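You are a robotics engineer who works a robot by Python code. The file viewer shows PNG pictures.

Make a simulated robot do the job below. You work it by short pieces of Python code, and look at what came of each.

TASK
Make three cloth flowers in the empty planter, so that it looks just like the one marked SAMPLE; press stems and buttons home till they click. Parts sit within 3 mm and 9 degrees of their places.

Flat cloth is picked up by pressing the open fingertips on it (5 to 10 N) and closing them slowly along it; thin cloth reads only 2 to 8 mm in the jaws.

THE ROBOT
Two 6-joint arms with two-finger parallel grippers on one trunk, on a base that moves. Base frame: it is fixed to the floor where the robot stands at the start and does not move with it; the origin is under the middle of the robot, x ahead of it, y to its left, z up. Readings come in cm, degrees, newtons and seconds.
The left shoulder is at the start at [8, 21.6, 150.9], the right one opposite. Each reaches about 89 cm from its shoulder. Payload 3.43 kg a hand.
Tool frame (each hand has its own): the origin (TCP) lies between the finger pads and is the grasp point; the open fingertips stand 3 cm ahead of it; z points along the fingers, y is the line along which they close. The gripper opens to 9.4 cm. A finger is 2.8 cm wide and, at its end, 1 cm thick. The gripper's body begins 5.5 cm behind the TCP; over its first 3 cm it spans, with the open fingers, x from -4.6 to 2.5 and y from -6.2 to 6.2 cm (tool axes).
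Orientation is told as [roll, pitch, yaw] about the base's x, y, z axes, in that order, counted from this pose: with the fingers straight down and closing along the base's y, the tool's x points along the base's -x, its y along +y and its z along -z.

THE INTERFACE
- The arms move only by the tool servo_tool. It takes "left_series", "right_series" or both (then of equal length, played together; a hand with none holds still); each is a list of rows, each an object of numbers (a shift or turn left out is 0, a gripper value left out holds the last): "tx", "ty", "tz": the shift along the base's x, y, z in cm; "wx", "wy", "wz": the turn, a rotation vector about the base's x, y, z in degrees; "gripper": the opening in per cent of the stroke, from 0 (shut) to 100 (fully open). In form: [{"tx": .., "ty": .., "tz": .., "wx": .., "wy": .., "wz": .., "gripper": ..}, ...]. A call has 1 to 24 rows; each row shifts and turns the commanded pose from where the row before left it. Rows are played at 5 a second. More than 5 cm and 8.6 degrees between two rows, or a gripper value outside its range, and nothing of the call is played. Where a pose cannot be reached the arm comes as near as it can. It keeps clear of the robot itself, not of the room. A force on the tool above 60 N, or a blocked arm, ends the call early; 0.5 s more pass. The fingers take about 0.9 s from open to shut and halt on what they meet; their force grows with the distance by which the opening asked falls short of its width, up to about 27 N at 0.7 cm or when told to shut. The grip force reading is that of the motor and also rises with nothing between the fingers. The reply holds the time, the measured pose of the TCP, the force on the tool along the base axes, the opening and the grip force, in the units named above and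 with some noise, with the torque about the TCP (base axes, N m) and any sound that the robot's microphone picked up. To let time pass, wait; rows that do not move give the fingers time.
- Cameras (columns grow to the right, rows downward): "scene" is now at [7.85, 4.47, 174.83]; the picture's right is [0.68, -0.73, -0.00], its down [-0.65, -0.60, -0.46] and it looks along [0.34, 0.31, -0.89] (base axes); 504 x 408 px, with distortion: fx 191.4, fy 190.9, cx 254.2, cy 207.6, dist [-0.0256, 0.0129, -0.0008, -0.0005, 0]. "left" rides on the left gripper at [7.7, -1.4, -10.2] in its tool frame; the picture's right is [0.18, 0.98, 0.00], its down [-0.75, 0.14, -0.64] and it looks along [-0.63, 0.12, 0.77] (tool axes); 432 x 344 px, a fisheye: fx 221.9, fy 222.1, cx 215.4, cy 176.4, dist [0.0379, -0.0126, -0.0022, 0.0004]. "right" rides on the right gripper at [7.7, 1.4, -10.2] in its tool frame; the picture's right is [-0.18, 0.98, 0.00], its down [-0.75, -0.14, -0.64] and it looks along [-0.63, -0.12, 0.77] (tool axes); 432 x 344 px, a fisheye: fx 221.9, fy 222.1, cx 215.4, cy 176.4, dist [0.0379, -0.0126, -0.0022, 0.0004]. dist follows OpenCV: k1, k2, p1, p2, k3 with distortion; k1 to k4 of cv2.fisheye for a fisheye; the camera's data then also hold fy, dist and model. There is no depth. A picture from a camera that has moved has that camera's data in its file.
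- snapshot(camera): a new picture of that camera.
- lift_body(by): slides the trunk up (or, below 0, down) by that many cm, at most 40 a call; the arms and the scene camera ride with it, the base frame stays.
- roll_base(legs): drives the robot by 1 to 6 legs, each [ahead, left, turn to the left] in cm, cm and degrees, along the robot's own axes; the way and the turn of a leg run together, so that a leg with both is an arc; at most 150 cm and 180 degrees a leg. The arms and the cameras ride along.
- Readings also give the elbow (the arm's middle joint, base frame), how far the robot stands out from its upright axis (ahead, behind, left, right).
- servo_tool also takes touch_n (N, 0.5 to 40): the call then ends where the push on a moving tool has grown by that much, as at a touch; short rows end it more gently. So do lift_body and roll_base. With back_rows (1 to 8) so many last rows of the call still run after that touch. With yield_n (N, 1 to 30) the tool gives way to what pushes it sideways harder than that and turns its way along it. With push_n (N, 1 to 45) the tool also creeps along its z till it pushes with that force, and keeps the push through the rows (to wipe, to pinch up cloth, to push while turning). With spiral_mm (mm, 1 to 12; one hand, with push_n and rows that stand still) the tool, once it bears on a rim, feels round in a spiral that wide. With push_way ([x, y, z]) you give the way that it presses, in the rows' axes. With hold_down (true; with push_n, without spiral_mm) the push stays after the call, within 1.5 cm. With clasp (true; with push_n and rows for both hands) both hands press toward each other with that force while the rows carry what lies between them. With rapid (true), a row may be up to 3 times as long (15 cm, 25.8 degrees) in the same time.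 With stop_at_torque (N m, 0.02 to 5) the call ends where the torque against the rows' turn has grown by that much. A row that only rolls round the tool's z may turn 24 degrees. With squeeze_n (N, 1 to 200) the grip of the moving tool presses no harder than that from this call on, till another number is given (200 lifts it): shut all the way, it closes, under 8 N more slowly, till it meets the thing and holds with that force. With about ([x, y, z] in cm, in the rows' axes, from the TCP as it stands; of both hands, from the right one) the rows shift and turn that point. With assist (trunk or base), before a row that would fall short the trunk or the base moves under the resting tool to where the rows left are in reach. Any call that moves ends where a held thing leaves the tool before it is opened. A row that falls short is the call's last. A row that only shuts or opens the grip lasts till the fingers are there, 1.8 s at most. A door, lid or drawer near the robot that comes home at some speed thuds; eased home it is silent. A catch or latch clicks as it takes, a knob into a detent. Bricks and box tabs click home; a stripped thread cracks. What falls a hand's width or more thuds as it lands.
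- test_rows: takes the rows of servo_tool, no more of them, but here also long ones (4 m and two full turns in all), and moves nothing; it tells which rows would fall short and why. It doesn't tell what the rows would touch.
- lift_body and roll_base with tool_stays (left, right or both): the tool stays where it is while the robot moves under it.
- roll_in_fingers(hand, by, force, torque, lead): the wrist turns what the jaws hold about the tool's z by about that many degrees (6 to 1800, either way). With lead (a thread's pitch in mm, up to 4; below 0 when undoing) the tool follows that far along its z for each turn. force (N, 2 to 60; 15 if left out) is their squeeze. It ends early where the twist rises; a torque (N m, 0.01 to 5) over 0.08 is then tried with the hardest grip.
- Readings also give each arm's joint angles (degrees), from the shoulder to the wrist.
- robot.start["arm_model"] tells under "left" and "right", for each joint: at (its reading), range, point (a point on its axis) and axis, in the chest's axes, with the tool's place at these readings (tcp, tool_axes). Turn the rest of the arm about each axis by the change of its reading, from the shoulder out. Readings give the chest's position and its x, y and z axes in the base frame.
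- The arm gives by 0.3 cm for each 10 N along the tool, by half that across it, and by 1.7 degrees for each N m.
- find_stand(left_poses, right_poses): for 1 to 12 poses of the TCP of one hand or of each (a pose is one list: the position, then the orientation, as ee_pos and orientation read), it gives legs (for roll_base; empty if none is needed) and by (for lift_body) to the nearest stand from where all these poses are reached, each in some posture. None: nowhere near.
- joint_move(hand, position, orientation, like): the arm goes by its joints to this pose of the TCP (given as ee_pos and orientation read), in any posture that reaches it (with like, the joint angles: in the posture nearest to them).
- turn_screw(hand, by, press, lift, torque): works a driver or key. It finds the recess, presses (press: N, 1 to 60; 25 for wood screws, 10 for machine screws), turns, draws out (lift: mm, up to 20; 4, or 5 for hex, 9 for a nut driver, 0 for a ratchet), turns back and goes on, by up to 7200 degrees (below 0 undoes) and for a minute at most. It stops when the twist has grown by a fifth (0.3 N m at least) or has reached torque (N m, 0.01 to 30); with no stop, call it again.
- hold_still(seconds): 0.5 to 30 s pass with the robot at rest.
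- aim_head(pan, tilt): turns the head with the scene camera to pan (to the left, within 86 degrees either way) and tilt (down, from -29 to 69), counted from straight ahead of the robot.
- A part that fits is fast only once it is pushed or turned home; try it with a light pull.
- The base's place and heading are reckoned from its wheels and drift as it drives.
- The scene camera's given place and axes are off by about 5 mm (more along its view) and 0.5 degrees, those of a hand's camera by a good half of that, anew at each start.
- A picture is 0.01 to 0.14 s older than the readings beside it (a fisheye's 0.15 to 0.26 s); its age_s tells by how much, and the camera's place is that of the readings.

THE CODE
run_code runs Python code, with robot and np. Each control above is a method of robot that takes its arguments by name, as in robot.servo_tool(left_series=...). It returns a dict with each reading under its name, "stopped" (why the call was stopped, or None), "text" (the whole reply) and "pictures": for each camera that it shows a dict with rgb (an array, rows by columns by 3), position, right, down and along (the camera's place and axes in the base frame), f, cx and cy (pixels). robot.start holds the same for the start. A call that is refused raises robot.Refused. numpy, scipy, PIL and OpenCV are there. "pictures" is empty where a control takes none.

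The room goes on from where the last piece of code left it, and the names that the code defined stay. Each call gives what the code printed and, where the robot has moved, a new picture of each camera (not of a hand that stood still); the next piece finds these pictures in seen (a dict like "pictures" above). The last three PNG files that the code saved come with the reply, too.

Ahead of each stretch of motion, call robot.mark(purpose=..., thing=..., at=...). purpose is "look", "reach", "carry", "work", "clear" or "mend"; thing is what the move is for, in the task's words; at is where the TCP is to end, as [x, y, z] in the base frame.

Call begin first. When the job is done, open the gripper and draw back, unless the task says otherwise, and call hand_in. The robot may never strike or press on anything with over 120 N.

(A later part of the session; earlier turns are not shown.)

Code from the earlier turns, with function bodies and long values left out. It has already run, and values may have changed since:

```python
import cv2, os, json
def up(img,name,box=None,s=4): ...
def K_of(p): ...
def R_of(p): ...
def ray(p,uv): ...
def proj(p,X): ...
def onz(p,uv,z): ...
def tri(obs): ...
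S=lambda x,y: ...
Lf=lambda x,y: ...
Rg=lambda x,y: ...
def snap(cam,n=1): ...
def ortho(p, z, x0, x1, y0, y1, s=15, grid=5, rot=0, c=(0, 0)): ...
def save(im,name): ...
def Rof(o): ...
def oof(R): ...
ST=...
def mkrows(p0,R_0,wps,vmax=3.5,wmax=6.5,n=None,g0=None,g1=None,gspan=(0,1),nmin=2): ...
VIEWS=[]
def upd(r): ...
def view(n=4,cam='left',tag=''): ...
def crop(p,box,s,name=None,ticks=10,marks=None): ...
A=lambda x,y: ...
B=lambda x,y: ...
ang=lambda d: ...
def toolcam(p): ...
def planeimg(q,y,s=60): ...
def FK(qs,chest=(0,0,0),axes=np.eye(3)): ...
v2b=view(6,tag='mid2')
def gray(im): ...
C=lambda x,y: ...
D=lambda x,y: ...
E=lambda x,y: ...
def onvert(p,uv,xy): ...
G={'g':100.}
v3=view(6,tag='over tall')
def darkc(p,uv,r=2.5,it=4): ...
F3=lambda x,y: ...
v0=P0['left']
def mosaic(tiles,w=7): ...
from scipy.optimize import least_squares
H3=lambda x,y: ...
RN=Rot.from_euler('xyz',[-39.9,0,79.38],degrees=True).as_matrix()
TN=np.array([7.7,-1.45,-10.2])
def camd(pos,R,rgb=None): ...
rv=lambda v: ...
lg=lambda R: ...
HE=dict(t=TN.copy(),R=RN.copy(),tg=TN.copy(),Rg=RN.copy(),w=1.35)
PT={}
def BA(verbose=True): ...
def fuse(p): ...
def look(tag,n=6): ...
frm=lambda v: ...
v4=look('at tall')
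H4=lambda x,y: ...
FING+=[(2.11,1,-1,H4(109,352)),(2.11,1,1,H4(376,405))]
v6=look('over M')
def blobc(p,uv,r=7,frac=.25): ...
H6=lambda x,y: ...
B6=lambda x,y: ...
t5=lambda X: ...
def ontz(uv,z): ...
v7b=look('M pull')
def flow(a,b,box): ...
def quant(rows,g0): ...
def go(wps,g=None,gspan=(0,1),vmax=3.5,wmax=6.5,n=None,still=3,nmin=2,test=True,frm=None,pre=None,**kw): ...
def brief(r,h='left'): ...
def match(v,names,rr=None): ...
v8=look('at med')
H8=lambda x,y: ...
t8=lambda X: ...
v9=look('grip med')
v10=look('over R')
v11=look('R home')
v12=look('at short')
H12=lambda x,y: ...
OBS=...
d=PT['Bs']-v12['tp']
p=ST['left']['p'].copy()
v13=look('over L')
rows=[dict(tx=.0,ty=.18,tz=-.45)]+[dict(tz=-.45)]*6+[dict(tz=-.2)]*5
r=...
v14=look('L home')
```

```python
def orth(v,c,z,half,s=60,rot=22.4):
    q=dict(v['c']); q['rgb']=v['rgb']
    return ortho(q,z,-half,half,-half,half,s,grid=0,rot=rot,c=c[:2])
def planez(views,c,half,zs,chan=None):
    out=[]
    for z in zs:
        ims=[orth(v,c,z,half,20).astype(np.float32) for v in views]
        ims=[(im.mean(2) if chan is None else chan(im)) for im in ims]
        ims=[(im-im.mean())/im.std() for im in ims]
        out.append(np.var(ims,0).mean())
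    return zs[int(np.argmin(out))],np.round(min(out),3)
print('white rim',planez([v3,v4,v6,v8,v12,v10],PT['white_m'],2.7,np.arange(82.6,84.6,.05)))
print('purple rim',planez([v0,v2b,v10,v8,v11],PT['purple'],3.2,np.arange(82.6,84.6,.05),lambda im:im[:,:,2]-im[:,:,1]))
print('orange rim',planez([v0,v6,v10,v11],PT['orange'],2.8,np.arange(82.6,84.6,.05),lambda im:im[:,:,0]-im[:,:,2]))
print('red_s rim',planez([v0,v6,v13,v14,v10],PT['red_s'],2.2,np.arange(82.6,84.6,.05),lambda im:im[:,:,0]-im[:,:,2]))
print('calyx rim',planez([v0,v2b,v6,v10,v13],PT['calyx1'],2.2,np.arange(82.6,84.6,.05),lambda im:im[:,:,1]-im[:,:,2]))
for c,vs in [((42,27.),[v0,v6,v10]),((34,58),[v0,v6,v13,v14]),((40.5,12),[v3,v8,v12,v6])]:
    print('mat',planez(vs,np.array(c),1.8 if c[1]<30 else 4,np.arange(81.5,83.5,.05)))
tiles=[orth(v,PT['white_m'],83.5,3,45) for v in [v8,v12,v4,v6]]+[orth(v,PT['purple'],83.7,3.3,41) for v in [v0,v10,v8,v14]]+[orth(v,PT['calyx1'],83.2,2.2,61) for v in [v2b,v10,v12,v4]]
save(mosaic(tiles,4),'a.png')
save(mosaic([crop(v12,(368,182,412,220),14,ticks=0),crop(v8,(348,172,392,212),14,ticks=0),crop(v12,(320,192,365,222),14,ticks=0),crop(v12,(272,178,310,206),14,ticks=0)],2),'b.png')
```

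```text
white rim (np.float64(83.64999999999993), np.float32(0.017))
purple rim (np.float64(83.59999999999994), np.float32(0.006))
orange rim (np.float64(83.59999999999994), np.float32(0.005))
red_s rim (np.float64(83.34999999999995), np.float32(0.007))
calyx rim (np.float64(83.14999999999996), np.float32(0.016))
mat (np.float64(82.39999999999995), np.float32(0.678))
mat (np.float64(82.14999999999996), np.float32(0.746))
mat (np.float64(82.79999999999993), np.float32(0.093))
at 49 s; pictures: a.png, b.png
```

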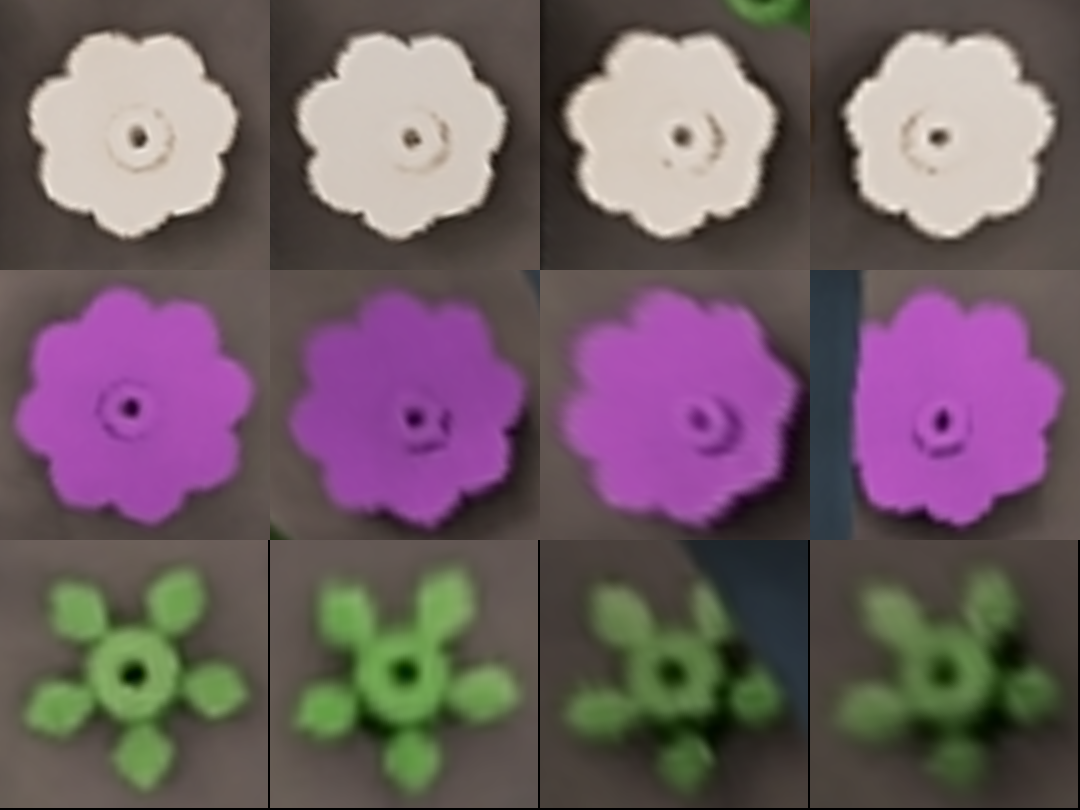

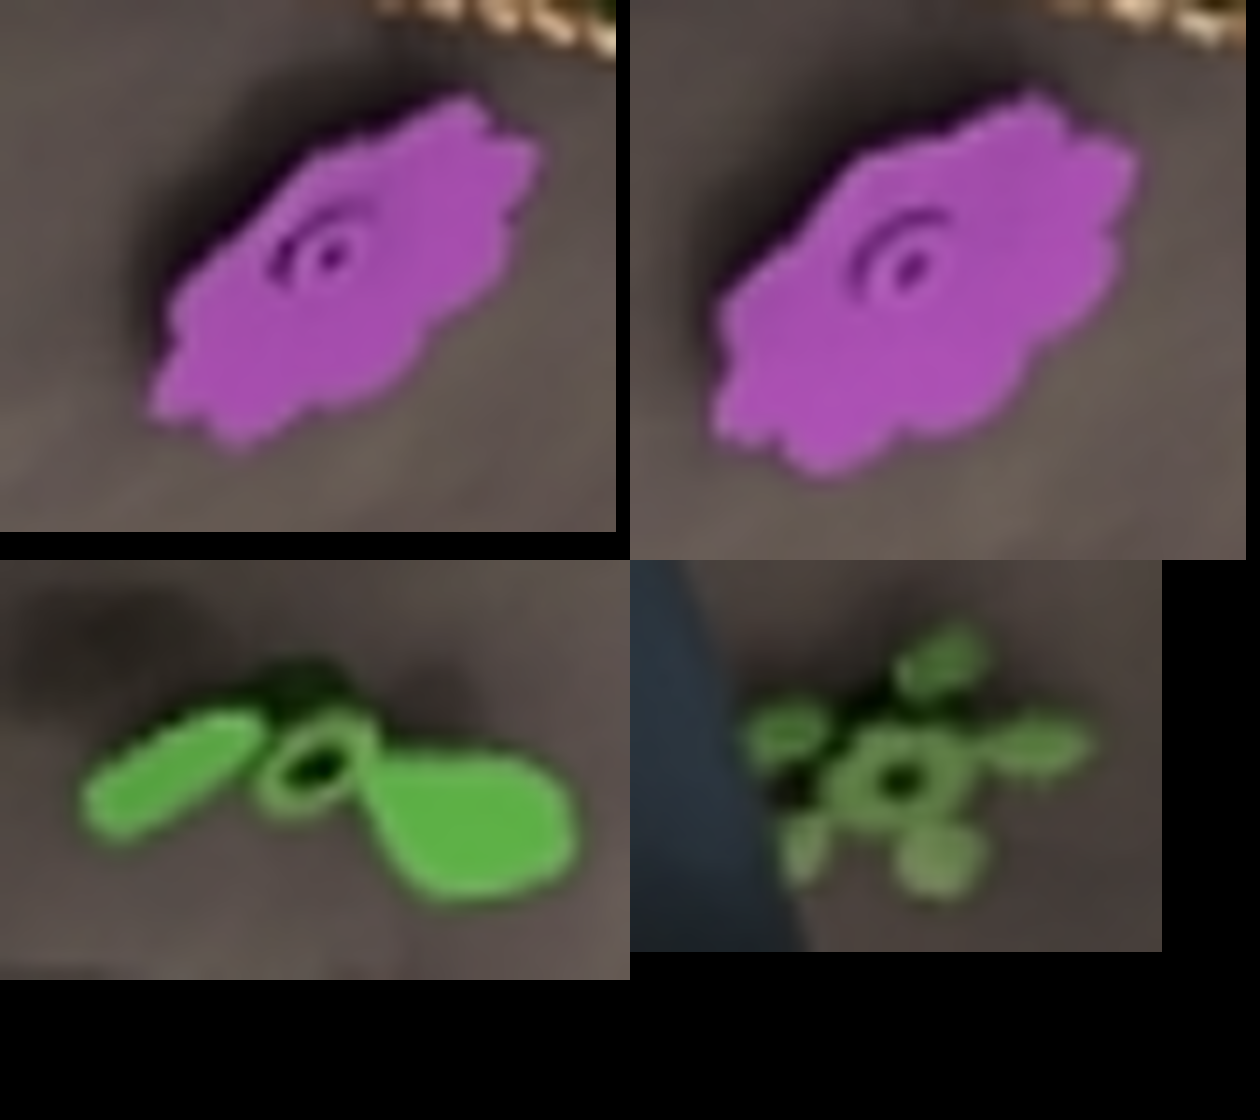

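```python
TH=np.degrees(np.arctan2(*(PT['hL']-PT['hR'])[[1,0]]))-90; print('planter yaw',TH,PT['hL'],PT['hM'],PT['hR'])
U=np.array([np.cos(np.radians(TH)),np.sin(np.radians(TH)),0]); V=np.array([-U[1],U[0],0]); CM=PT['hM'].copy()
def orthr(v,z,s=45,hu=4.5,hv=14):
    q=dict(v['c']); q['rgb']=v['rgb']; return ortho(q,z,-hu,hu,-hv,hv,s,grid=0,rot=TH,c=CM[:2])
save(np.vstack([orthr(v,86.55) for v in [v6,v10,v14]]),'a.png')
```

```text
planter yaw 22.255266524923144 [29.11 45.32 86.47] [32.14 37.84 86.53] [35.19 30.48 86.56]
at 49 s; pictures: a.png
```

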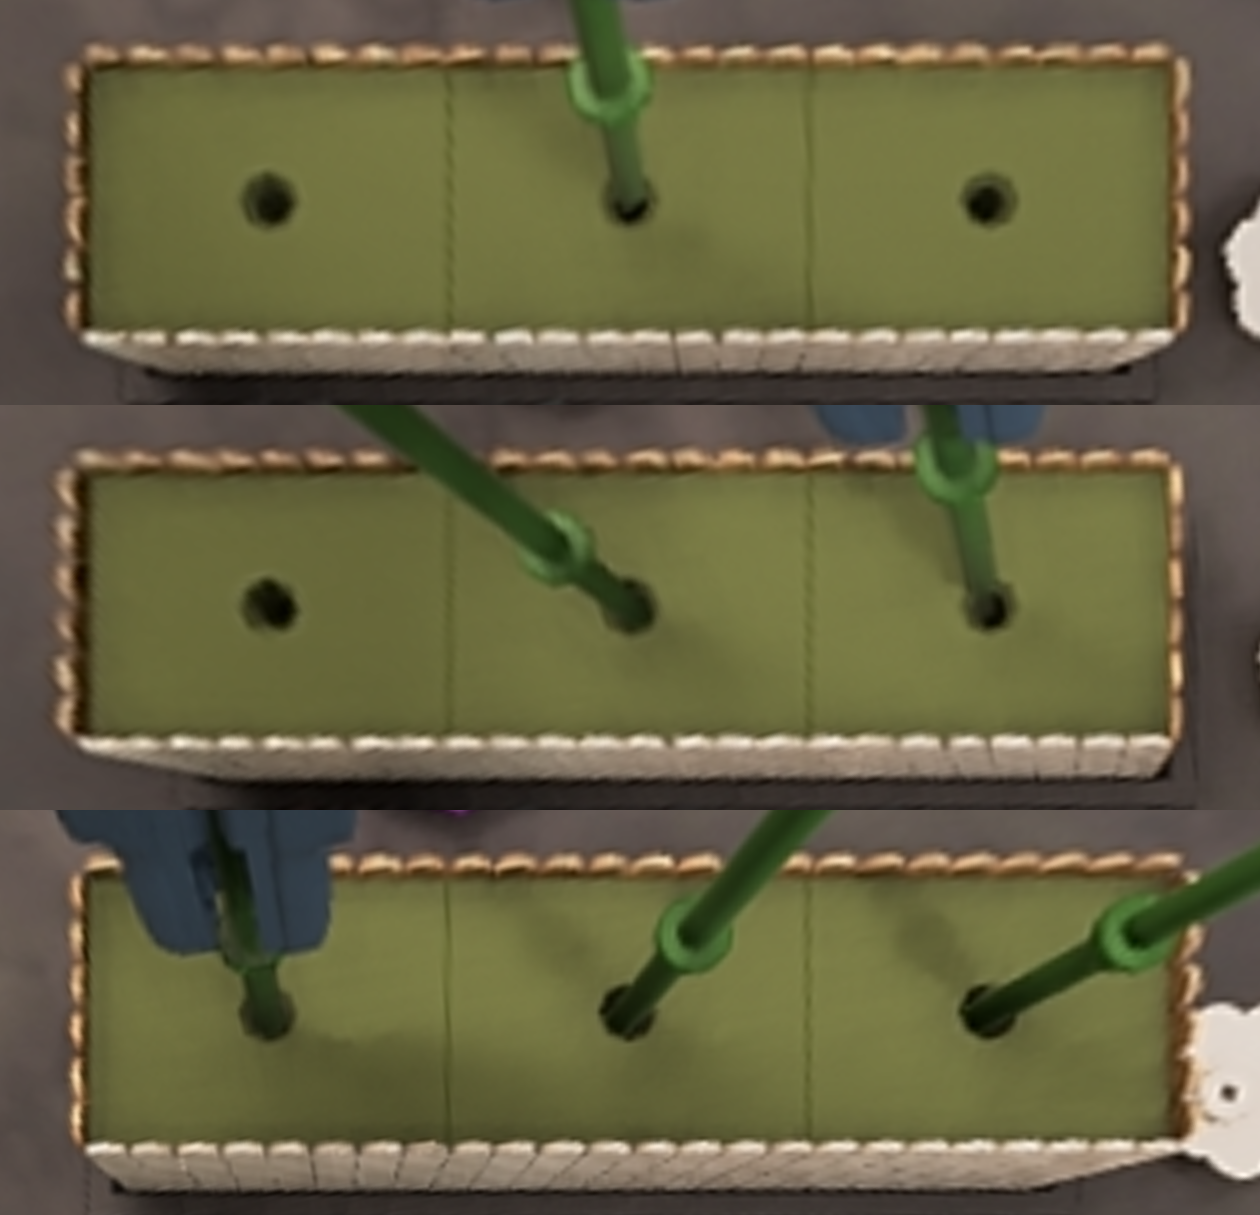

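```python
def patch(v,X,hu,hv,s=20):
    a=np.arange(-round(hu*s),round(hu*s)+1)/s; b=np.arange(-round(hv*s),round(hv*s)+1)/s
    Aa,Bb=np.meshgrid(a,b,indexing='ij')
    uv=proj(v['c'],X+Aa.reshape(-1,1)*U+Bb.reshape(-1,1)*V).astype(np.float32)
    if uv[:,0].min()<3 or uv[:,0].max()>428 or uv[:,1].min()<2 or uv[:,1].max()>340: return None
    if 'g' not in v: v['g']=(v['rgb'].astype(np.float32)@np.array([.6,.1,.3],np.float32))
    return cv2.remap(v['g'],uv[:,0].reshape(Aa.shape),uv[:,1].reshape(Aa.shape),cv2.INTER_CUBIC)
PF={}
for i,b in enumerate(np.arange(-10.4,10.5,2.08)):
    PF['pf%d'%i]=(CM+U*(-3.08)+V*b,.35,1.0); PF['pb%d'%i]=(CM+U*3.1+V*b,.35,1.0)
for i,a in enumerate([-1.7,0,1.7]):
    PF['pl%d'%i]=(CM+U*a+V*12.15,1.0,.35); PF['pr%d'%i]=(CM+U*a-V*12.15,1.0,.35)
for n in PF: PF[n][0][2]=86.85; PT[n]=PF[n][0].copy()
REF=v6
def pmatch(v,thr=.8,sr=.35):
    out={}
    for n,(X0,hu,hv) in PF.items():
        X=PT[n]
        t=patch(REF,X,hu,hv); s=patch(v,X,hu+sr,hv+sr)
        if s is None or s.std()<.35*t.std(): continue
        if n=='pb5': continue
        m=cv2.matchTemplate(s,t,cv2.TM_CCOEFF_NORMED); i,j=np.unravel_index(m.argmax(),m.shape)
        if m[i,j]<thr or i in(0,m.shape[0]-1) or j in(0,m.shape[1]-1): continue
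        di=.5*(m[i-1,j]-m[i+1,j])/(m[i-1,j]-2*m[i,j]+m[i+1,j]); dj=.5*(m[i,j-1]-m[i,j+1])/(m[i,j-1]-2*m[i,j]+m[i,j+1])
        du=(i+di)/20-sr; dv=(j+dj)/20-sr
        out[n]=(proj(v['c'],X+du*U+dv*V)[0],du,dv,m[i,j])
    return out
for v in [v0,v3,v7b,v8,v10,v11,v12,v13,v14]:
    o=pmatch(v); a=np.array([x[1:] for x in o.values()]).reshape(-1,3)
    print(v['tag'],len(o),np.median(a,0) if len(a) else '',a.std(0) if len(a) else '')
# stem edges
def stem_edges(v,ax,zs,rad,win=2.5):
    """ax: function z->point. returns list of (z, centre uv, width px, strength)"""
    img=v['rgb'].astype(np.float32); out=[]
    for z,r_ in zip(zs,rad):
        X=ax(z); u=proj(v['c'],[X,ax(z+.2)]); t=u[1]-u[0]
        if not(8<u[0,0]<424 and 8<u[0,1]<336): continue
        t/=np.linalg.norm(t); nrm=np.array([-t[1],t[0]])
        d=X-v['c']['position']; side=np.cross(d,[0,0,1.]); side/=np.linalg.norm(side)
        e=proj(v['c'],[X+side*r_,X-side*r_]); rp=abs((e[0]-e[1])@nrm)/2
        ss=np.arange(-rp-win-1.5,rp+win+1.51,.125)
        prof=np.mean([cv2.remap(img,(u[0,0]+k*t[0]+ss*nrm[0]).astype(np.float32)[None],(u[0,1]+k*t[1]+ss*nrm[1]).astype(np.float32)[None],cv2.INTER_CUBIC)[0] for k in(-1,-.5,0,.5,1)],0)
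        f=prof[:,0]+prof[:,2]*.7   # stem is low in red and blue
        g=np.gradient(cv2.GaussianBlur(f[None],(0,0),3)[0])*8
        res=[]
        for sg in(-1,1):
            m=np.abs(ss-sg*rp)<win; gi=np.where(m,g*sg,-1e9); k=gi.argmax()
            w=np.clip(gi-.6*gi[k],0,None); res.append(((w*ss).sum()/max(w.sum(),1e-9),gi[k]))
        wd=res[1][0]-res[0][0]
        if min(res[0][1],res[1][1])>9 and abs(wd-2*rp)<1.3:
            out.append((z,u[0]+nrm*(res[0][0]+res[1][0])/2,wd/(2*rp)*2*r_,nrm))
    return out
TIP={'L':97.9,'M':102.25,'R':100.1}; AX={k:np.array([PT['h'+k][0],PT['h'+k][1],0,0]) for k in 'LMR'}
axf=lambda k:(lambda z:np.array([AX[k][0]+AX[k][2]*(z-86.5),AX[k][1]+AX[k][3]*(z-86.5),z]))
def zsr(k,lo=90.8):
    zs=np.r_[np.arange(87.3,88.4,.5),np.arange(lo,TIP[k]-4.3,.4),np.arange(TIP[k]-3.1,TIP[k]-.6,.3)]
    return zs,np.where(zs>TIP[k]-3.7,.21,.34)
for k,vs in [('M',[v8,v9,v10,v11,v12,v13,v14]),('R',[v12,v13,v14])]:
    for v in vs:
        if 'c' not in v: continue
        e=stem_edges(v,axf(k),*zsr(k))
        print(k,v['tag'],len(e),[(round(z,1),round(float((c-proj(v['c'],axf(k)(z))[0])@n),1),round(w,2)) for z,c,w,n in e[::3]])
save(mosaic([crop(v10,(335,195,360,220),14,ticks=5),crop(v11,(358,245,383,270),14,ticks=5),crop(v13,(44,182,69,207),14,ticks=5),crop(v14,(8,236,33,261),14,ticks=5)],4),'a.png')
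```

```text
start 5 [-0.08 -0.02  0.84] [0.04 0.02 0.02]
over tall 15 [-0.01  0.14  0.88] [0.03 0.09 0.03]
M pull 26 [-0.01  0.02  0.92] [0.01 0.02 0.02]
at med 18 [0.01 0.14 0.88] [0.02 0.06 0.04]
over R 24 [-0.01  0.02  0.92] [0.02 0.03 0.04]
R home 23 [-0.    0.03  0.92] [0.02 0.03 0.04]
at short 7 [-0.01  0.16  0.86] [0.02 0.04 0.04]
over L 19 [-0.03 -0.02  0.91] [0.01 0.03 0.03]
L home 20 [-0.03 -0.01  0.9 ] [0.02 0.03 0.04]
M at med 6 [(np.float64(87.3), 0.1, np.float64(0.67)), (np.float64(90.8), 0.2, np.float64(0.67))]
M grip med 6 [(np.float64(87.3), -0.2, np.float64(0.67)), (np.float64(90.8), -0.1, np.float64(0.66))]
M over R 26 [(np.float64(87.8), 0.1, np.float64(0.68)), (np.float64(91.2), 0.0, np.float64(0.64)), (np.float64(92.8), 1.0, np.float64(0.78)), (np.float64(94.4), 0.4, np.float64(0.62)), (np.float64(96.0), 0.4, np.float64(0.65)), (np.float64(97.2), 0.5, np.float64(0.67)), (np.float64(99.4), 0.5, np.float64(0.37)), (np.float64(100.4), 0.6, np.float64(0.38)), (np.float64(101.2), 0.6, np.float64(0.37))]
M R home 26 [(np.float64(87.8), -0.1, np.float64(0.66)), (np.float64(91.2), -0.2, np.float64(0.62)), (np.float64(92.8), -0.8, np.float64(0.77)), (np.float64(94.4), 0.1, np.float64(0.65)), (np.float64(95.6), 0.0, np.float64(0.66)), (np.float64(96.8), 0.1, np.float64(0.67)), (np.float64(99.2), 0.1, np.float64(0.38)), (np.float64(100.0), 0.1, np.float64(0.38)), (np.float64(101.2), 0.1, np.float64(0.38))]
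M at short 0 []
M over L 27 [(np.float64(87.8), -0.4, np.float64(0.66)), (np.float64(91.2), -0.5, np.float64(0.64)), (np.float64(92.4), -1.2, np.float64(0.72)), (np.float64(93.6), -0.7, np.float64(0.63)), (np.float64(94.8), -1.1, np.float64(0.62)), (np.float64(96.0), -1.3, np.float64(0.63)), (np.float64(97.2), -1.3, np.float64(0.63)), (np.float64(99.8), -1.7, np.float64(0.37)), (np.float64(100.6), -1.6, np.float64(0.39))]
M L home 24 [(np.float64(87.3), -1.0, np.float64(0.73)), (np.float64(90.8), -0.8, np.float64(0.63)), (np.float64(92.0), -1.0, np.float64(0.64)), (np.float64(93.2), -1.3, np.float64(0.64)), (np.float64(94.4), -1.4, np.float64(0.65)), (np.float64(96.0), -1.9, np.float64(0.68)), (np.float64(97.2), -1.9, np.float64(0.66)), (np.float64(99.4), -2.1, np.float64(0.4))]
R at short 7 [(np.float64(87.3), -0.2, np.float64(0.67)), (np.float64(91.2), 0.1, np.float64(0.69)), (np.float64(92.4), -0.0, np.float64(0.67))]
R over L 15 [(np.float64(87.3), 0.1, np.float64(0.66)), (np.float64(90.8), -0.2, np.float64(0.62)), (np.float64(92.4), -0.3, np.float64(0.57)), (np.float64(93.6), -0.3, np.float64(0.56)), (np.float64(94.8), -0.4, np.float64(0.58))]
R L home 11 [(np.float64(87.3), 0.0, np.float64(0.66)), (np.float64(90.8), 0.0, np.float64(0.6)), (np.float64(92.0), -0.5, np.float64(0.59)), (np.float64(93.2), -0.6, np.float64(0.6))]
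at 49 s; pictures: a.png
```

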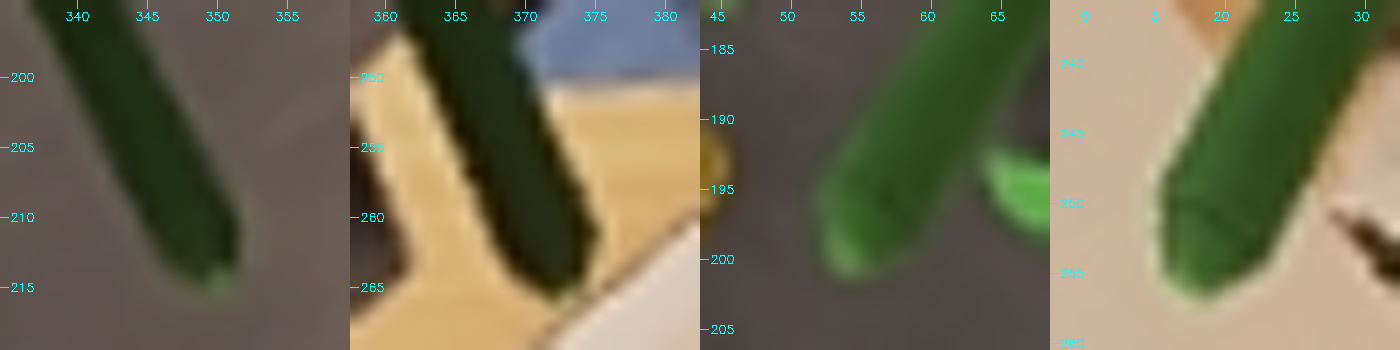

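```python
from scipy.sparse import lil_matrix
LINES=[]
def addplanter(v,stems='LMR',lo=90.8):
    global OBS,LINES
    OBS=[o for o in OBS if not(o[0] is v and o[1] in PF)]; LINES=[l for l in LINES if l[0] is not v]
    if v is REF:
        for n in PF:
            if n!='pb5': OBS.append([v,n,REFUV[n],.3])
    else:
        for n,x in pmatch(v).items(): OBS.append([v,n,x[0],.45])
    for k in stems:
        for z,c,w,n in stem_edges(v,axf(k),*zsr(k,lo)): LINES.append([v,k,z,c,n])
REFUV={n:proj(REF['c'],PT[n])[0] for n in PF}
def zsr(k,lo=90.8):
    zs=np.r_[np.arange(87.3,88.4,.5),np.arange(lo,TIP[k]-4.3,.5),np.arange(TIP[k]-3.1,TIP[k]-.6,.4)]
    return zs,np.where(zs>TIP[k]-3.7,.195,.325)
def BA2(verbose=True):
    vs=[v for v in VIEWS if v['cam']=='left' and (any(o[0] is v for o in OBS) or any(l[0] is v for l in LINES))]
    idx={id(v):i for i,v in enumerate(vs)}
    cnt={}
    for o in OBS:
        if id(o[0]) in idx: cnt[o[1]]=cnt.get(o[1],0)+1
    names=sorted(n for n in cnt if cnt[n]>1); ni={n:i for i,n in enumerate(names)}
    ob=[o for o in OBS if o[1] in ni and id(o[0]) in idx]; ln=[l for l in LINES if id(l[0]) in idx]
    X0=[PT[n] if n in PT else tri([(o[0]['c'],o[2]) for o in ob if o[1]==n])[0] for n in names]
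    nv=len(vs); o_v=26; o_p=26+6*nv
    x0=np.r_[HE['t']-TN,lg(HE['R']@RN.T),HE['tg']-TN,lg(HE['Rg']@RN.T),HE['w'],0,np.ravel([AX[k] for k in 'LMR']),np.ravel([np.r_[v['tp']-v['tcp'],lg(v['tR']@Rof(v['ori']).T)] for v in vs]),np.ravel(X0)]
    TCP=np.array([v['tcp'] for v in vs]); RR=np.array([Rof(v['ori']) for v in vs]); CP=np.array([v['position'] for v in vs]); CR=np.array([R_of(v) for v in vs])
    ov=np.array([idx[id(o[0])] for o in ob]); on=np.array([ni[o[1]] for o in ob]); ouv=np.array([o[2] for o in ob],float); osg=np.array([o[3] if len(o)>3 else .25 for o in ob])
    lv=np.array([idx[id(l[0])] for l in ln]); lk=np.array(['LMR'.index(l[1]) for l in ln]); lz=np.array([l[2] for l in ln]); lc=np.array([l[3] for l in ln]); lnn=np.array([l[4] for l in ln])
    I=camd(np.zeros(3),np.eye(3)); ish=[ni['h'+k] for k in 'LMR']; pf=[ni[n] for n in PF if n in ni]
    def un(x):
        t=TN+x[0:3]; R=rv(x[3:6])@RN; tg=TN+x[6:9]; Rg=rv(x[9:12])@RN
        d=x[o_v:o_p].reshape(-1,6); tp=TCP+d[:,:3]; tR=rv(d[:,3:])@RR
        return t,R,tg,Rg,d,tp,tR,x[14:26].reshape(3,4),x[o_p:].reshape(-1,3)
    def res(x):
        t,R,tg,Rg,d,tp,tR,ax,X=un(x); cp=tp+tR@t; cR=tR@R
        r=[(t-tg)/.25,lg(R@Rg.T)/.25,(tg-[7.7,-1.4,-10.2])/.04,x[9:12]/.3,[(x[12]-1.38)/.08,x[13]/.06]]
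        r+=[(d[:,:3]/.07).ravel(),(d[:,3:]/.07).ravel(),((tp+tR@tg-CP)/.07).ravel(),(lg(tR@Rg@CR.transpose(0,2,1))/.07).ravel()]
        r.append(((proj(camd(t,R),[(sx*x[12],sy*o/2,3+x[13]) for o,sx,sy,uv in FING])-[f[3] for f in FING])/.6).ravel())
        r.append(((proj(I,np.einsum('ni,nij->nj',X[on]-cp[ov],cR[ov]))-ouv)/osg[:,None]).ravel())
        P_=np.c_[ax[lk,:2]+ax[lk,2:]*(lz-86.5)[:,None],lz]
        r.append(((proj(I,np.einsum('ni,nij->nj',P_-cp[lv],cR[lv]))-lc)*lnn).sum(1)/.35)
        r+=[((ax[:,:2]-X[ish,:2])/.05).ravel(),(ax[:,2:]/.01).ravel(),(X[pf,2]-X[pf,2].mean())/.05]
        return np.concatenate(r)
    s=least_squares(res,x0,loss='soft_l1',f_scale=1.5,x_scale='jac',max_nfev=25)
    t,R,tg,Rg,d,tp,tR,ax,X=un(s.x); HE.update(t=t,R=R,tg=tg,Rg=Rg,w=s.x[12])
    for v,p,Rt in zip(vs,tp,tR): v['c']=camd(p+Rt@t,Rt@R,v['rgb']); v['tp']=p; v['tR']=Rt
    for n,x in zip(names,X): PT[n]=x
    for i,k in enumerate('LMR'): AX[k]=ax[i]
    if verbose:
        print('cost',round(s.cost,1),len(s.fun),'t',t,'dR',s.x[3:6],'dev sd',d.std(0))
        for k in 'LMR': print(k,'hole',PT['h'+k],'axis',AX[k][:2],np.degrees(AX[k][2:]),'tip',axf(k)(TIP[k]),PT.get('t'+k))
match(v9,['hR','white_m','leaf3','orange'])
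OBS+=[[v10,'tM',np.array([350.3,214.6]),.4],[v11,'tM',np.array([372.8,265.8]),.4],[v13,'tM',np.array([54.0,200.6]),.4],[v14,'tM',np.array([18.4,256.1]),.4]]
import time; t0=time.time()
for it in range(2):
    for v,st in [(v6,''),(v7b,''),(v10,'M'),(v11,'M'),(v13,'MR'),(v14,'MR')]: addplanter(v,st)
    BA2()
print(time.time()-t0,np.mean([PT[n][2] for n in PF]))
for n in ['leaf1','leaf3','calyx1','calyx2','calyx3','white_m','orange','purple','Ah','Bh','Ch']: print(n,PT[n])
```

```text
hR [ 0.1 -0.2]; white_m [-0.1 -0.5]; leaf3 [-0.2 -0.2]; orange [-0.3 -0.1]; 
cost 105.5 912 t [  7.54  -1.43 -10.03] dR [ 0.08 -0.06  0.23] dev sd [0.07 0.07 0.06 0.04 0.04 0.05]
L hole [29.1  45.32 86.47] axis [29.1  45.32] [-0.  0.] tip [29.1  45.32 97.9 ] None
M hole [32.13 37.86 86.53] axis [32.14 37.89] [0.2 0.2] tip [ 32.19  37.95 102.25] [ 32.22  38.   102.47]
R hole [35.18 30.48 86.56] axis [35.18 30.48] [0.23 0.27] tip [ 35.23  30.54 100.1 ] None
cost 114.5 919 t [  7.54  -1.43 -10.03] dR [ 0.07 -0.06  0.23] dev sd [0.07 0.07 0.06 0.04 0.04 0.05]
L hole [29.1  45.32 86.47] axis [29.1  45.32] [-0. -0.] tip [29.1  45.32 97.9 ] None
M hole [32.13 37.85 86.53] axis [32.13 37.87] [0.25 0.37] tip [ 32.2   37.97 102.25] [ 32.23  38.   102.47]
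R hole [35.17 30.48 86.56] axis [35.18 30.48] [0.24 0.29] tip [ 35.23  30.55 100.1 ] None
9.28087067604065 86.89545370525049
leaf1 [45.28 36.4  83.5 ]
leaf3 [50.59  9.7  83.53]
calyx1 [47.88 27.43 83.21]
calyx2 [57.21 25.3  83.19]
calyx3 [22.77 58.89 83.22]
white_m [37.79 21.96 83.25]
orange [50.65 18.44 83.23]
purple [39.28 44.8  83.2 ]
Ah [40.96 17.73 84.49]
Bh [43.06 12.64 84.52]
Ch [45.17  7.53 84.46]
at 49 s; pictures: none, as the robot has not moved
```

```python
TIP.update(L=98.1,M=102.45,R=100.3)
PT['leaf2']=tri([(v2b['c'],darkc(v2b,Lf(748,317),2.6)),(v13['c'],darkc(v13,(78.8,202.2),1.6))])[0]; print(PT['leaf2'])
def leafdir(v,c,z):
    s=30; im=orth(v,c,z,4.5,s,rot=0).astype(np.float32)
    m=((im[:,:,1]-np.maximum(im[:,:,0],im[:,:,2])*1.0)>45).astype(np.uint8)
    i,j=np.nonzero(m); x=4.5-(i+.5)/s; y=4.5-(j+.5)/s; k=(np.hypot(x,y)>1.2)&(np.hypot(x,y)<4.2)
    x,y=x[k],y[k]; C_=np.cov(x,y); w,e=np.linalg.eigh(C_)
    return np.degrees(np.arctan2(e[1,1],e[0,1]))%180,im.astype(np.uint8)
tiles=[]
for n,vs in [('leaf1',[v0,v2b,v6]),('leaf2',[v2b]),('leaf3',[v8,v12,v0])]:
    for v in vs:
        a,im=leafdir(v,PT[n],84.1); print(n,v['tag'],round(a,1)); tiles.append(im)
save(mosaic(tiles,4),'a.png')
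```

```text
[59.43 34.09 83.43]
leaf1 start 108.0
leaf1 mid2 108.0
leaf1 over M 108.0
leaf2 mid2 54.3
leaf3 at med 6.2
leaf3 at short 6.3
leaf3 start 5.9
at 49 s; pictures: a.png
```

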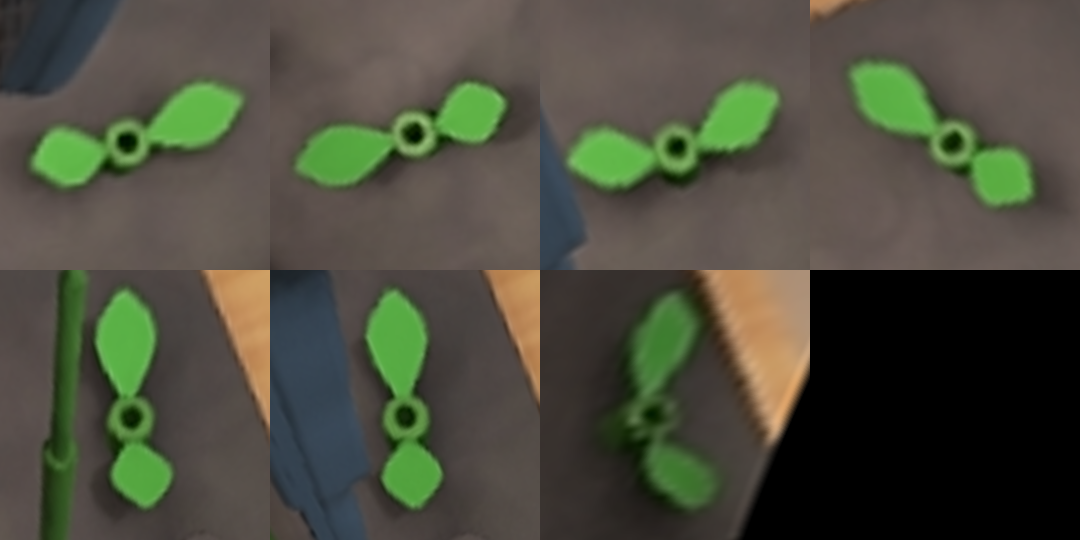

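```python
robot.mark(purpose='clear',thing='short stem',at=[33.2,47,96.5])
r=upd(robot.servo_tool(left_series=[dict(tz=-.05,gripper=30),dict(gripper=30)])); G['g']=30; brief(r)
robot.mark(purpose='reach',thing='leaf pair',at=[45.28,36.4,88.5])
r=go([((34,47.3,97.2),(0,0,26),2),((42.5,41,97.2),(0,0,75),3),((45.28,36.4,88.5),(0,0,108))],vmax=3,wmax=7)
v15=look('over leaf1'); crop(v15,(120,20,432,215),4,'a.png')
```

```text
t 50.4 p [29.04, 45.42, 95.24] o [0.0, 0.1, 22.2] F [0.4, -0.9, 0.0] open 2.77 gf 0.1 chest 150.79 stop  []
t 54.5 p [45.45, 36.45, 88.36] o [0.2, 0.0, 108.3] F [0.1, 0.5, -0.2] open 2.77 gf 0.0 chest 150.79 stop  []
over leaf1 tool [45.39 36.31 88.45] [  0.25   0.07 108.32]
at 55 s; pictures: scene, left, a.png
```

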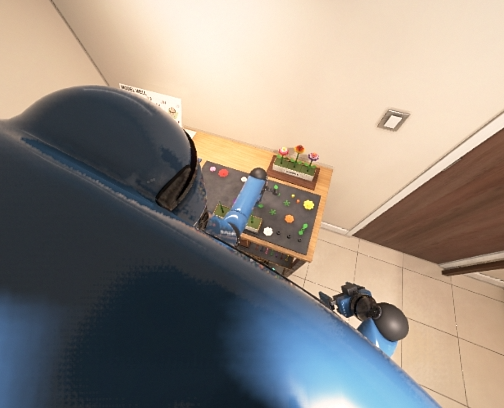

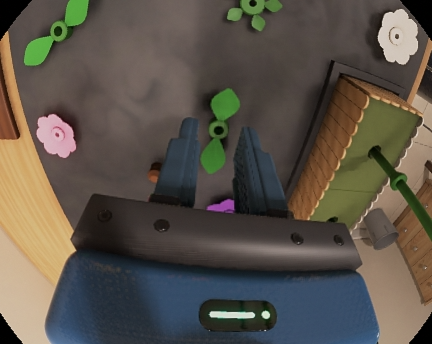

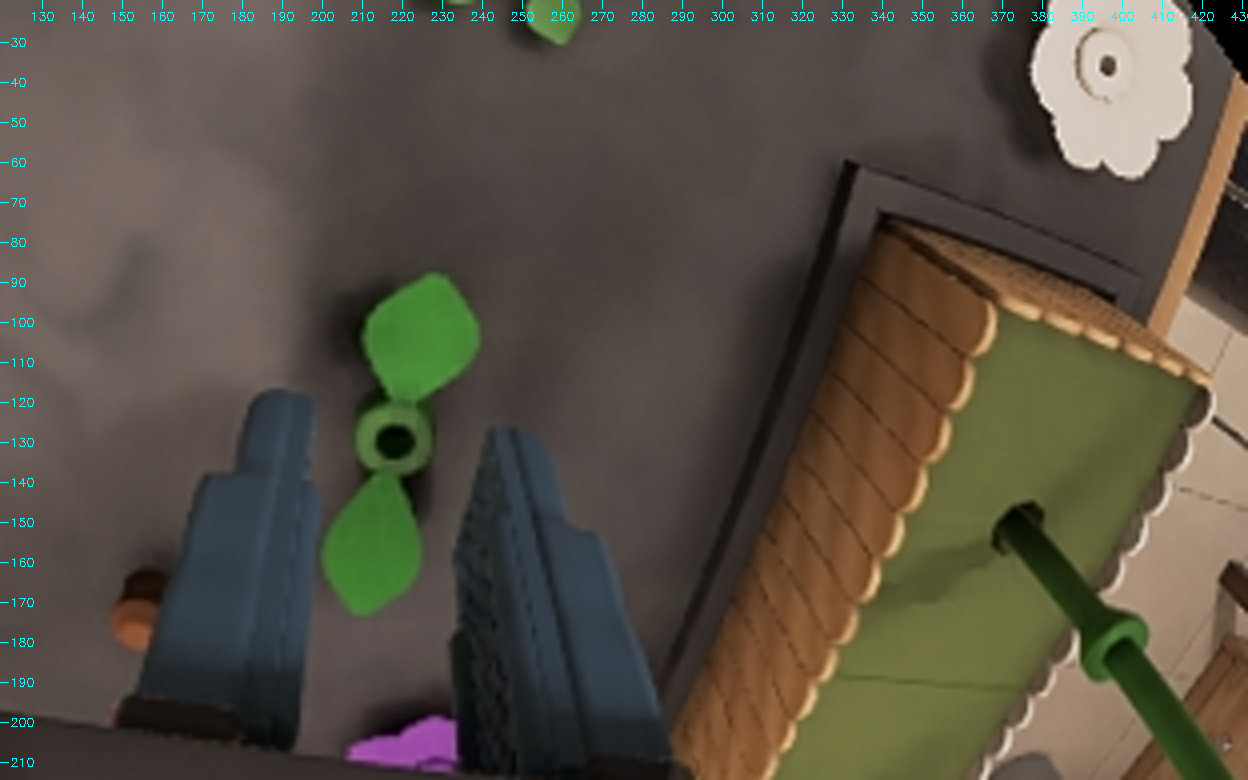

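```python
OBS+=[[v2b,'leaf2',darkc(v2b,Lf(748,317),2.6)],[v13,'leaf2',darkc(v13,(78.8,202.2),1.6)]]
def match(v,names):
    for n in names:
        u=proj(v['c'],PT[n])[0]
        if not(6<u[0]<426 and 4<u[1]<190): continue
        dist=np.linalg.norm(PT[n]-v['c']['position'])
        c=darkc(v,u,max(1.4,222*(.55 if n.startswith('leaf') or n in('Ah','Bh','Ch') else .36)/dist))
        print(n,(c-u).round(1),end='; ')
        if np.linalg.norm(c-u)<3: OBS.append([v,n,c])
    print()
match(v15,['leaf1','leaf2','white_m','pink_m','calyx1']); BA2()
print(v15['tp'],oof(v15['tR']),PT['leaf1'])
x=PT['leaf1']; d=x-v15['tp']
rows=[dict(tx=float(d[0]),ty=float(d[1]),tz=-.5,wx=-.2,wz=-.3)]+[dict(tz=-.5)]*3+[dict(tz=-.25)]*5
r=upd(robot.servo_tool(left_series=rows,touch_n=3)); brief(r)
```

```text
leaf1 [1.4 1.8]; leaf2 [0.6 1.9]; white_m [1.3 2.2]; pink_m [0.8 2. ]; 
cost 124.0 943 t [  7.58  -1.45 -10.08] dR [ 0.06 -0.07  0.21] dev sd [0.07 0.08 0.06 0.04 0.04 0.05]
L hole [29.05 45.28 86.54] axis [29.05 45.28] [ 0. -0.] tip [29.05 45.28 98.1 ] None
M hole [32.09 37.82 86.59] axis [32.09 37.84] [0.24 0.35] tip [ 32.16  37.94 102.45] [ 32.18  37.97 102.52]
R hole [35.13 30.45 86.63] axis [35.14 30.45] [0.23 0.28] tip [ 35.19  30.52 100.3 ] None
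[45.48 36.26 88.39] [  0.23   0.06 108.32] [45.23 36.36 83.57]
t 56.6 p [44.93, 36.52, 85.88] o [0.3, 0.1, 107.8] F [-0.4, 0.4, 1.7] open 2.76 gf 0.0 chest 150.79 stop stopped in row 8 (left hand): the force on the tool changed by as much as was asked; the c []
at 57 s; pictures: scene, left
```

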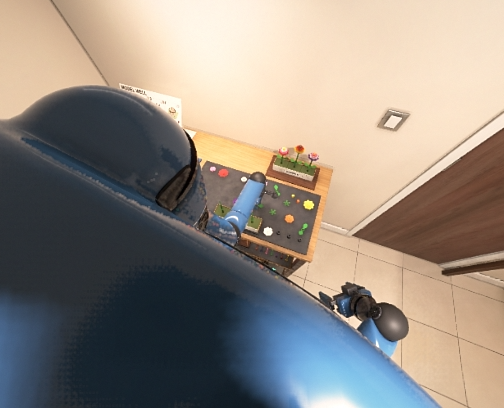

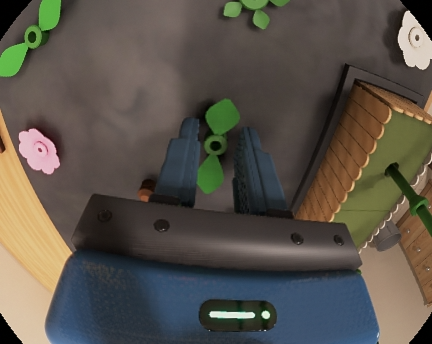

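```python
r=upd(robot.hold_still(seconds=.5)); brief(r)
v16=look('at leaf1'); match(v16,['leaf1','leaf2','white_m','pink_m'])
BA2(False); print(v16['tp'],oof(v16['tR']),v16['tR'].T@(PT['leaf1']-v16['tp']))
hp=lambda im:cv2.GaussianBlur(im.mean(2),(0,0),2)-cv2.GaussianBlur(im.mean(2),(0,0),14)
for c,vs,h in [((51.5,33),[v15,v16,v2b,v0],2.2),((42.5,28),[v15,v16,v10,v0],1.8),((41.5,6),[v3,v8,v12],2.),((52,38),[v15,v2b],2)]:
    print('mat',planez(vs,np.array(c),h,np.arange(81.5,83.6,.05),hp))
crop(v16,(170,90,270,200),9,'a.png')
save(mosaic([crop(v8,(66,16,90,40),14,ticks=5),crop(v12,(104,18,128,42),14,ticks=5),crop(v4,(168,20,192,44),14,ticks=5),crop(v10,(6,26,30,50),14,ticks=5)],4),'b.png')
```

```text
t 57.1 p [44.93, 36.52, 85.88] o [0.3, 0.1, 107.8] F [-0.4, -0.7, 0.6] open 2.79 gf 0.1 chest 150.79 stop  []
at leaf1 tool [44.98 36.38 85.88] [  0.26   0.09 107.84]
leaf1 [2.3 1.8]; leaf2 [1.5 2. ]; white_m [1.1 2.6]; pink_m [1.8 1.6]; 
[45.11 36.33 85.87] [  0.25   0.08 107.82] [ 0.01 -0.09  2.25]
mat (np.float64(83.54999999999988), np.float32(0.444))
mat (np.float64(82.99999999999991), np.float32(0.44))
mat (np.float64(81.5), np.float32(0.104))
mat (np.float64(81.55), np.float32(0.019))
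at 57 s; pictures: scene, a.png, b.png
```

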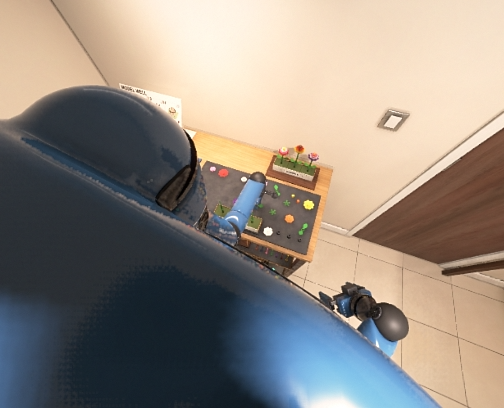

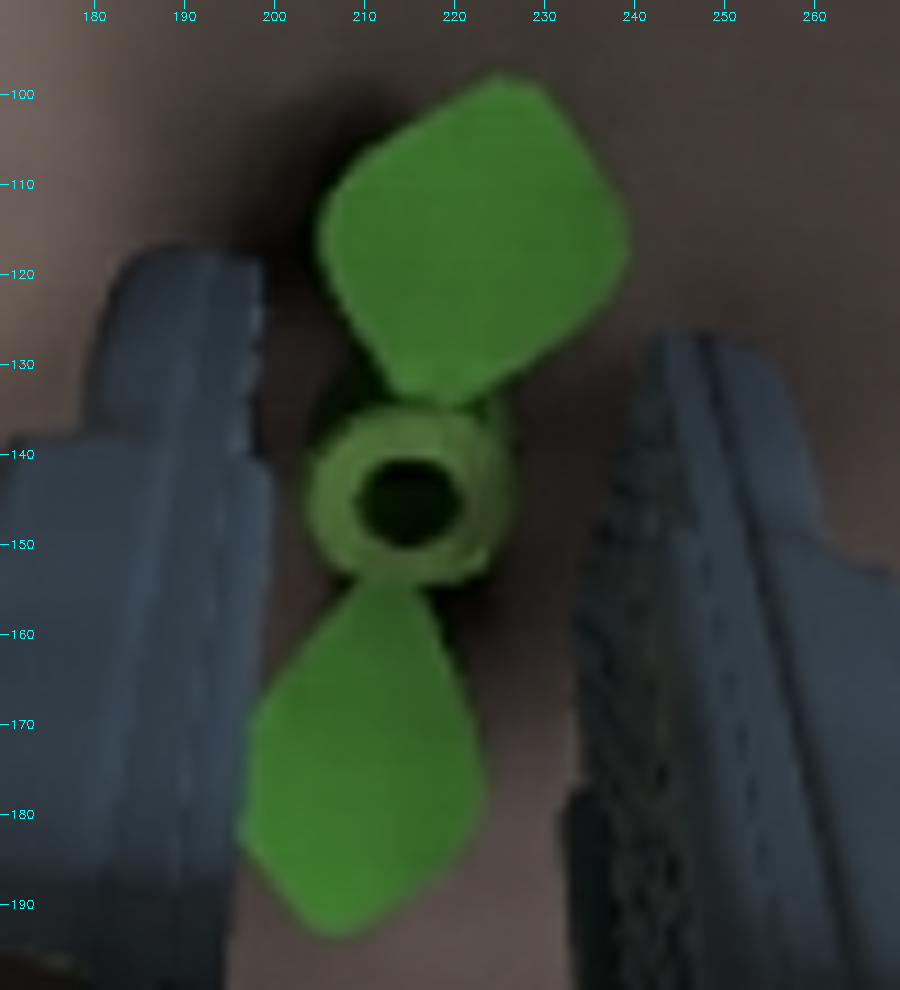

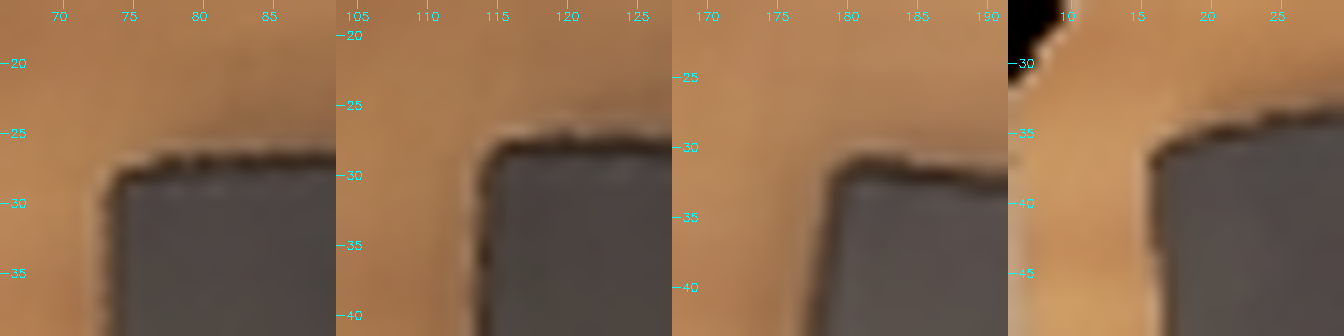

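```python
r=upd(robot.servo_tool(left_series=[dict(tx=.06,tz=.07,gripper=22),dict(gripper=0),dict(tx=0),dict(tx=0)],squeeze_n=16)); G['g']=0; brief(r)
v17=look('grip leaf1'); crop(v17,(170,90,270,200),8,'a.png')
```

```text
t 58.5 p [45.24, 36.44, 85.83] o [0.2, 0.0, 107.8] F [0.1, -0.6, 1.0] open 1.46 gf 15.7 chest 150.79 stop  []
grip leaf1 tool [45.25 36.39 85.86] [  0.15   0.02 107.79]
at 59 s; pictures: scene, left, a.png
```

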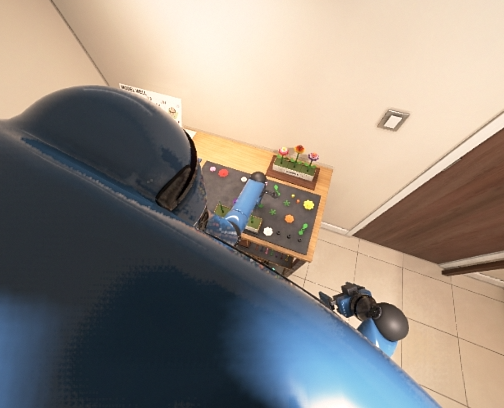

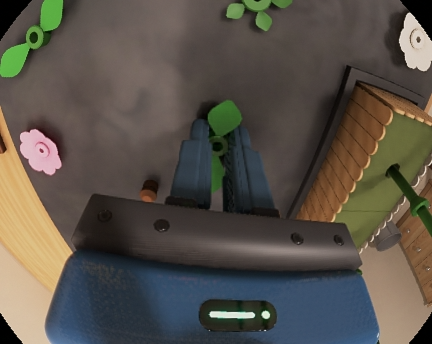

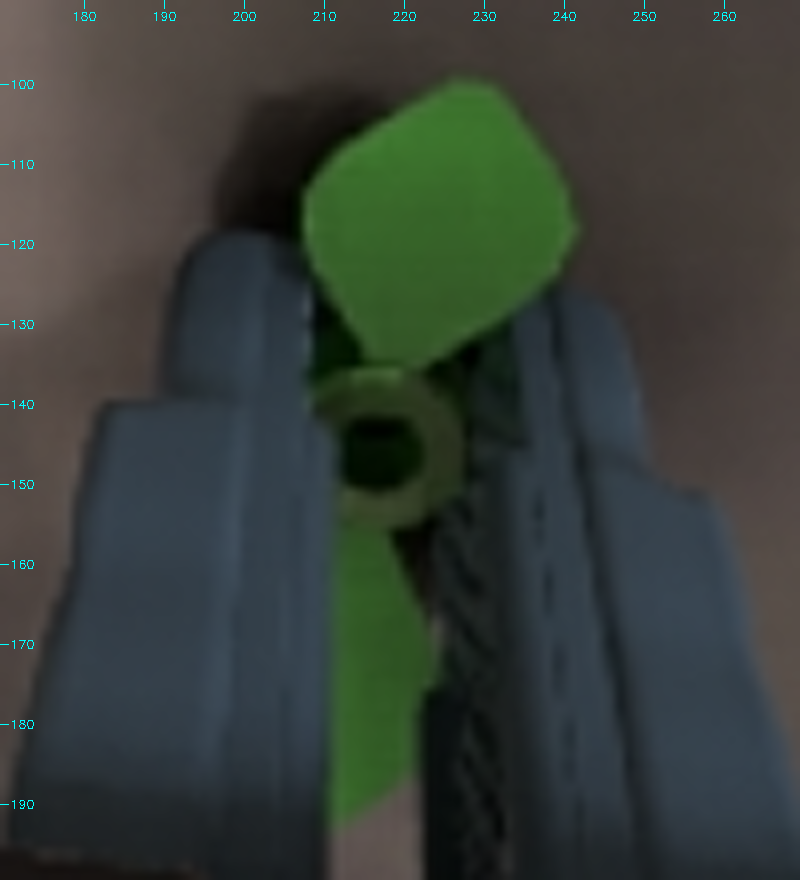

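```python
def ontz(uv,z):
    ct=camd(HE['t'],HE['R']); d=ray(ct,uv)[0]; return ct['position']+d*(z-ct['position'][2])/d[2]
ring=ontz((216.7,146.3),2.22); print(ring); HOLD=np.array([ring[0],ring[1],3.0])
SH=np.array([8.05,21.58])
def leanR(yaw,lam,xy):
    a=np.arctan2(xy[1]-SH[1],xy[0]-SH[0]); return rv(-lam*np.array([-np.sin(a),np.cos(a),0]))@Rof((0,0,yaw))
def poseat(X,R,hold=None):
    return (np.array(X,float)-R@(HOLD if hold is None else hold),oof(R))
TIP.update(L=98.2,M=102.55,R=100.4)
X=axf('R')(TIP['R']); X[2]+=.6
w=poseat(X,leanR(112.3,1.5,X)); print(w)
robot.mark(purpose='carry',thing='leaf pair',at=[35.15,30.5,95.4])
r=go([((45.0,36.2,92),(0,0,108),3),((41.5,33.6,103.6),w[1],2.5),w],frm=frm(v17),vmax=3)
v18=look('leaf over R'); crop(v18,(120,10,340,215),5,'a.png')
```

```text
[-0.02  0.02  2.22]
(array([ 35.11,  30.47, 104.  ]), array([ -1.5 ,   0.11, 112.3 ]))
t 61.4 p [34.88, 30.54, 104.15] o [-1.4, 0.1, 112.5] F [0.3, -0.5, -1.1] open 1.46 gf 15.9 chest 150.79 stop  []
leaf over R tool [ 34.91  30.46 104.18] [ -1.39   0.15 112.49]
at 61 s; pictures: scene, left, a.png
```

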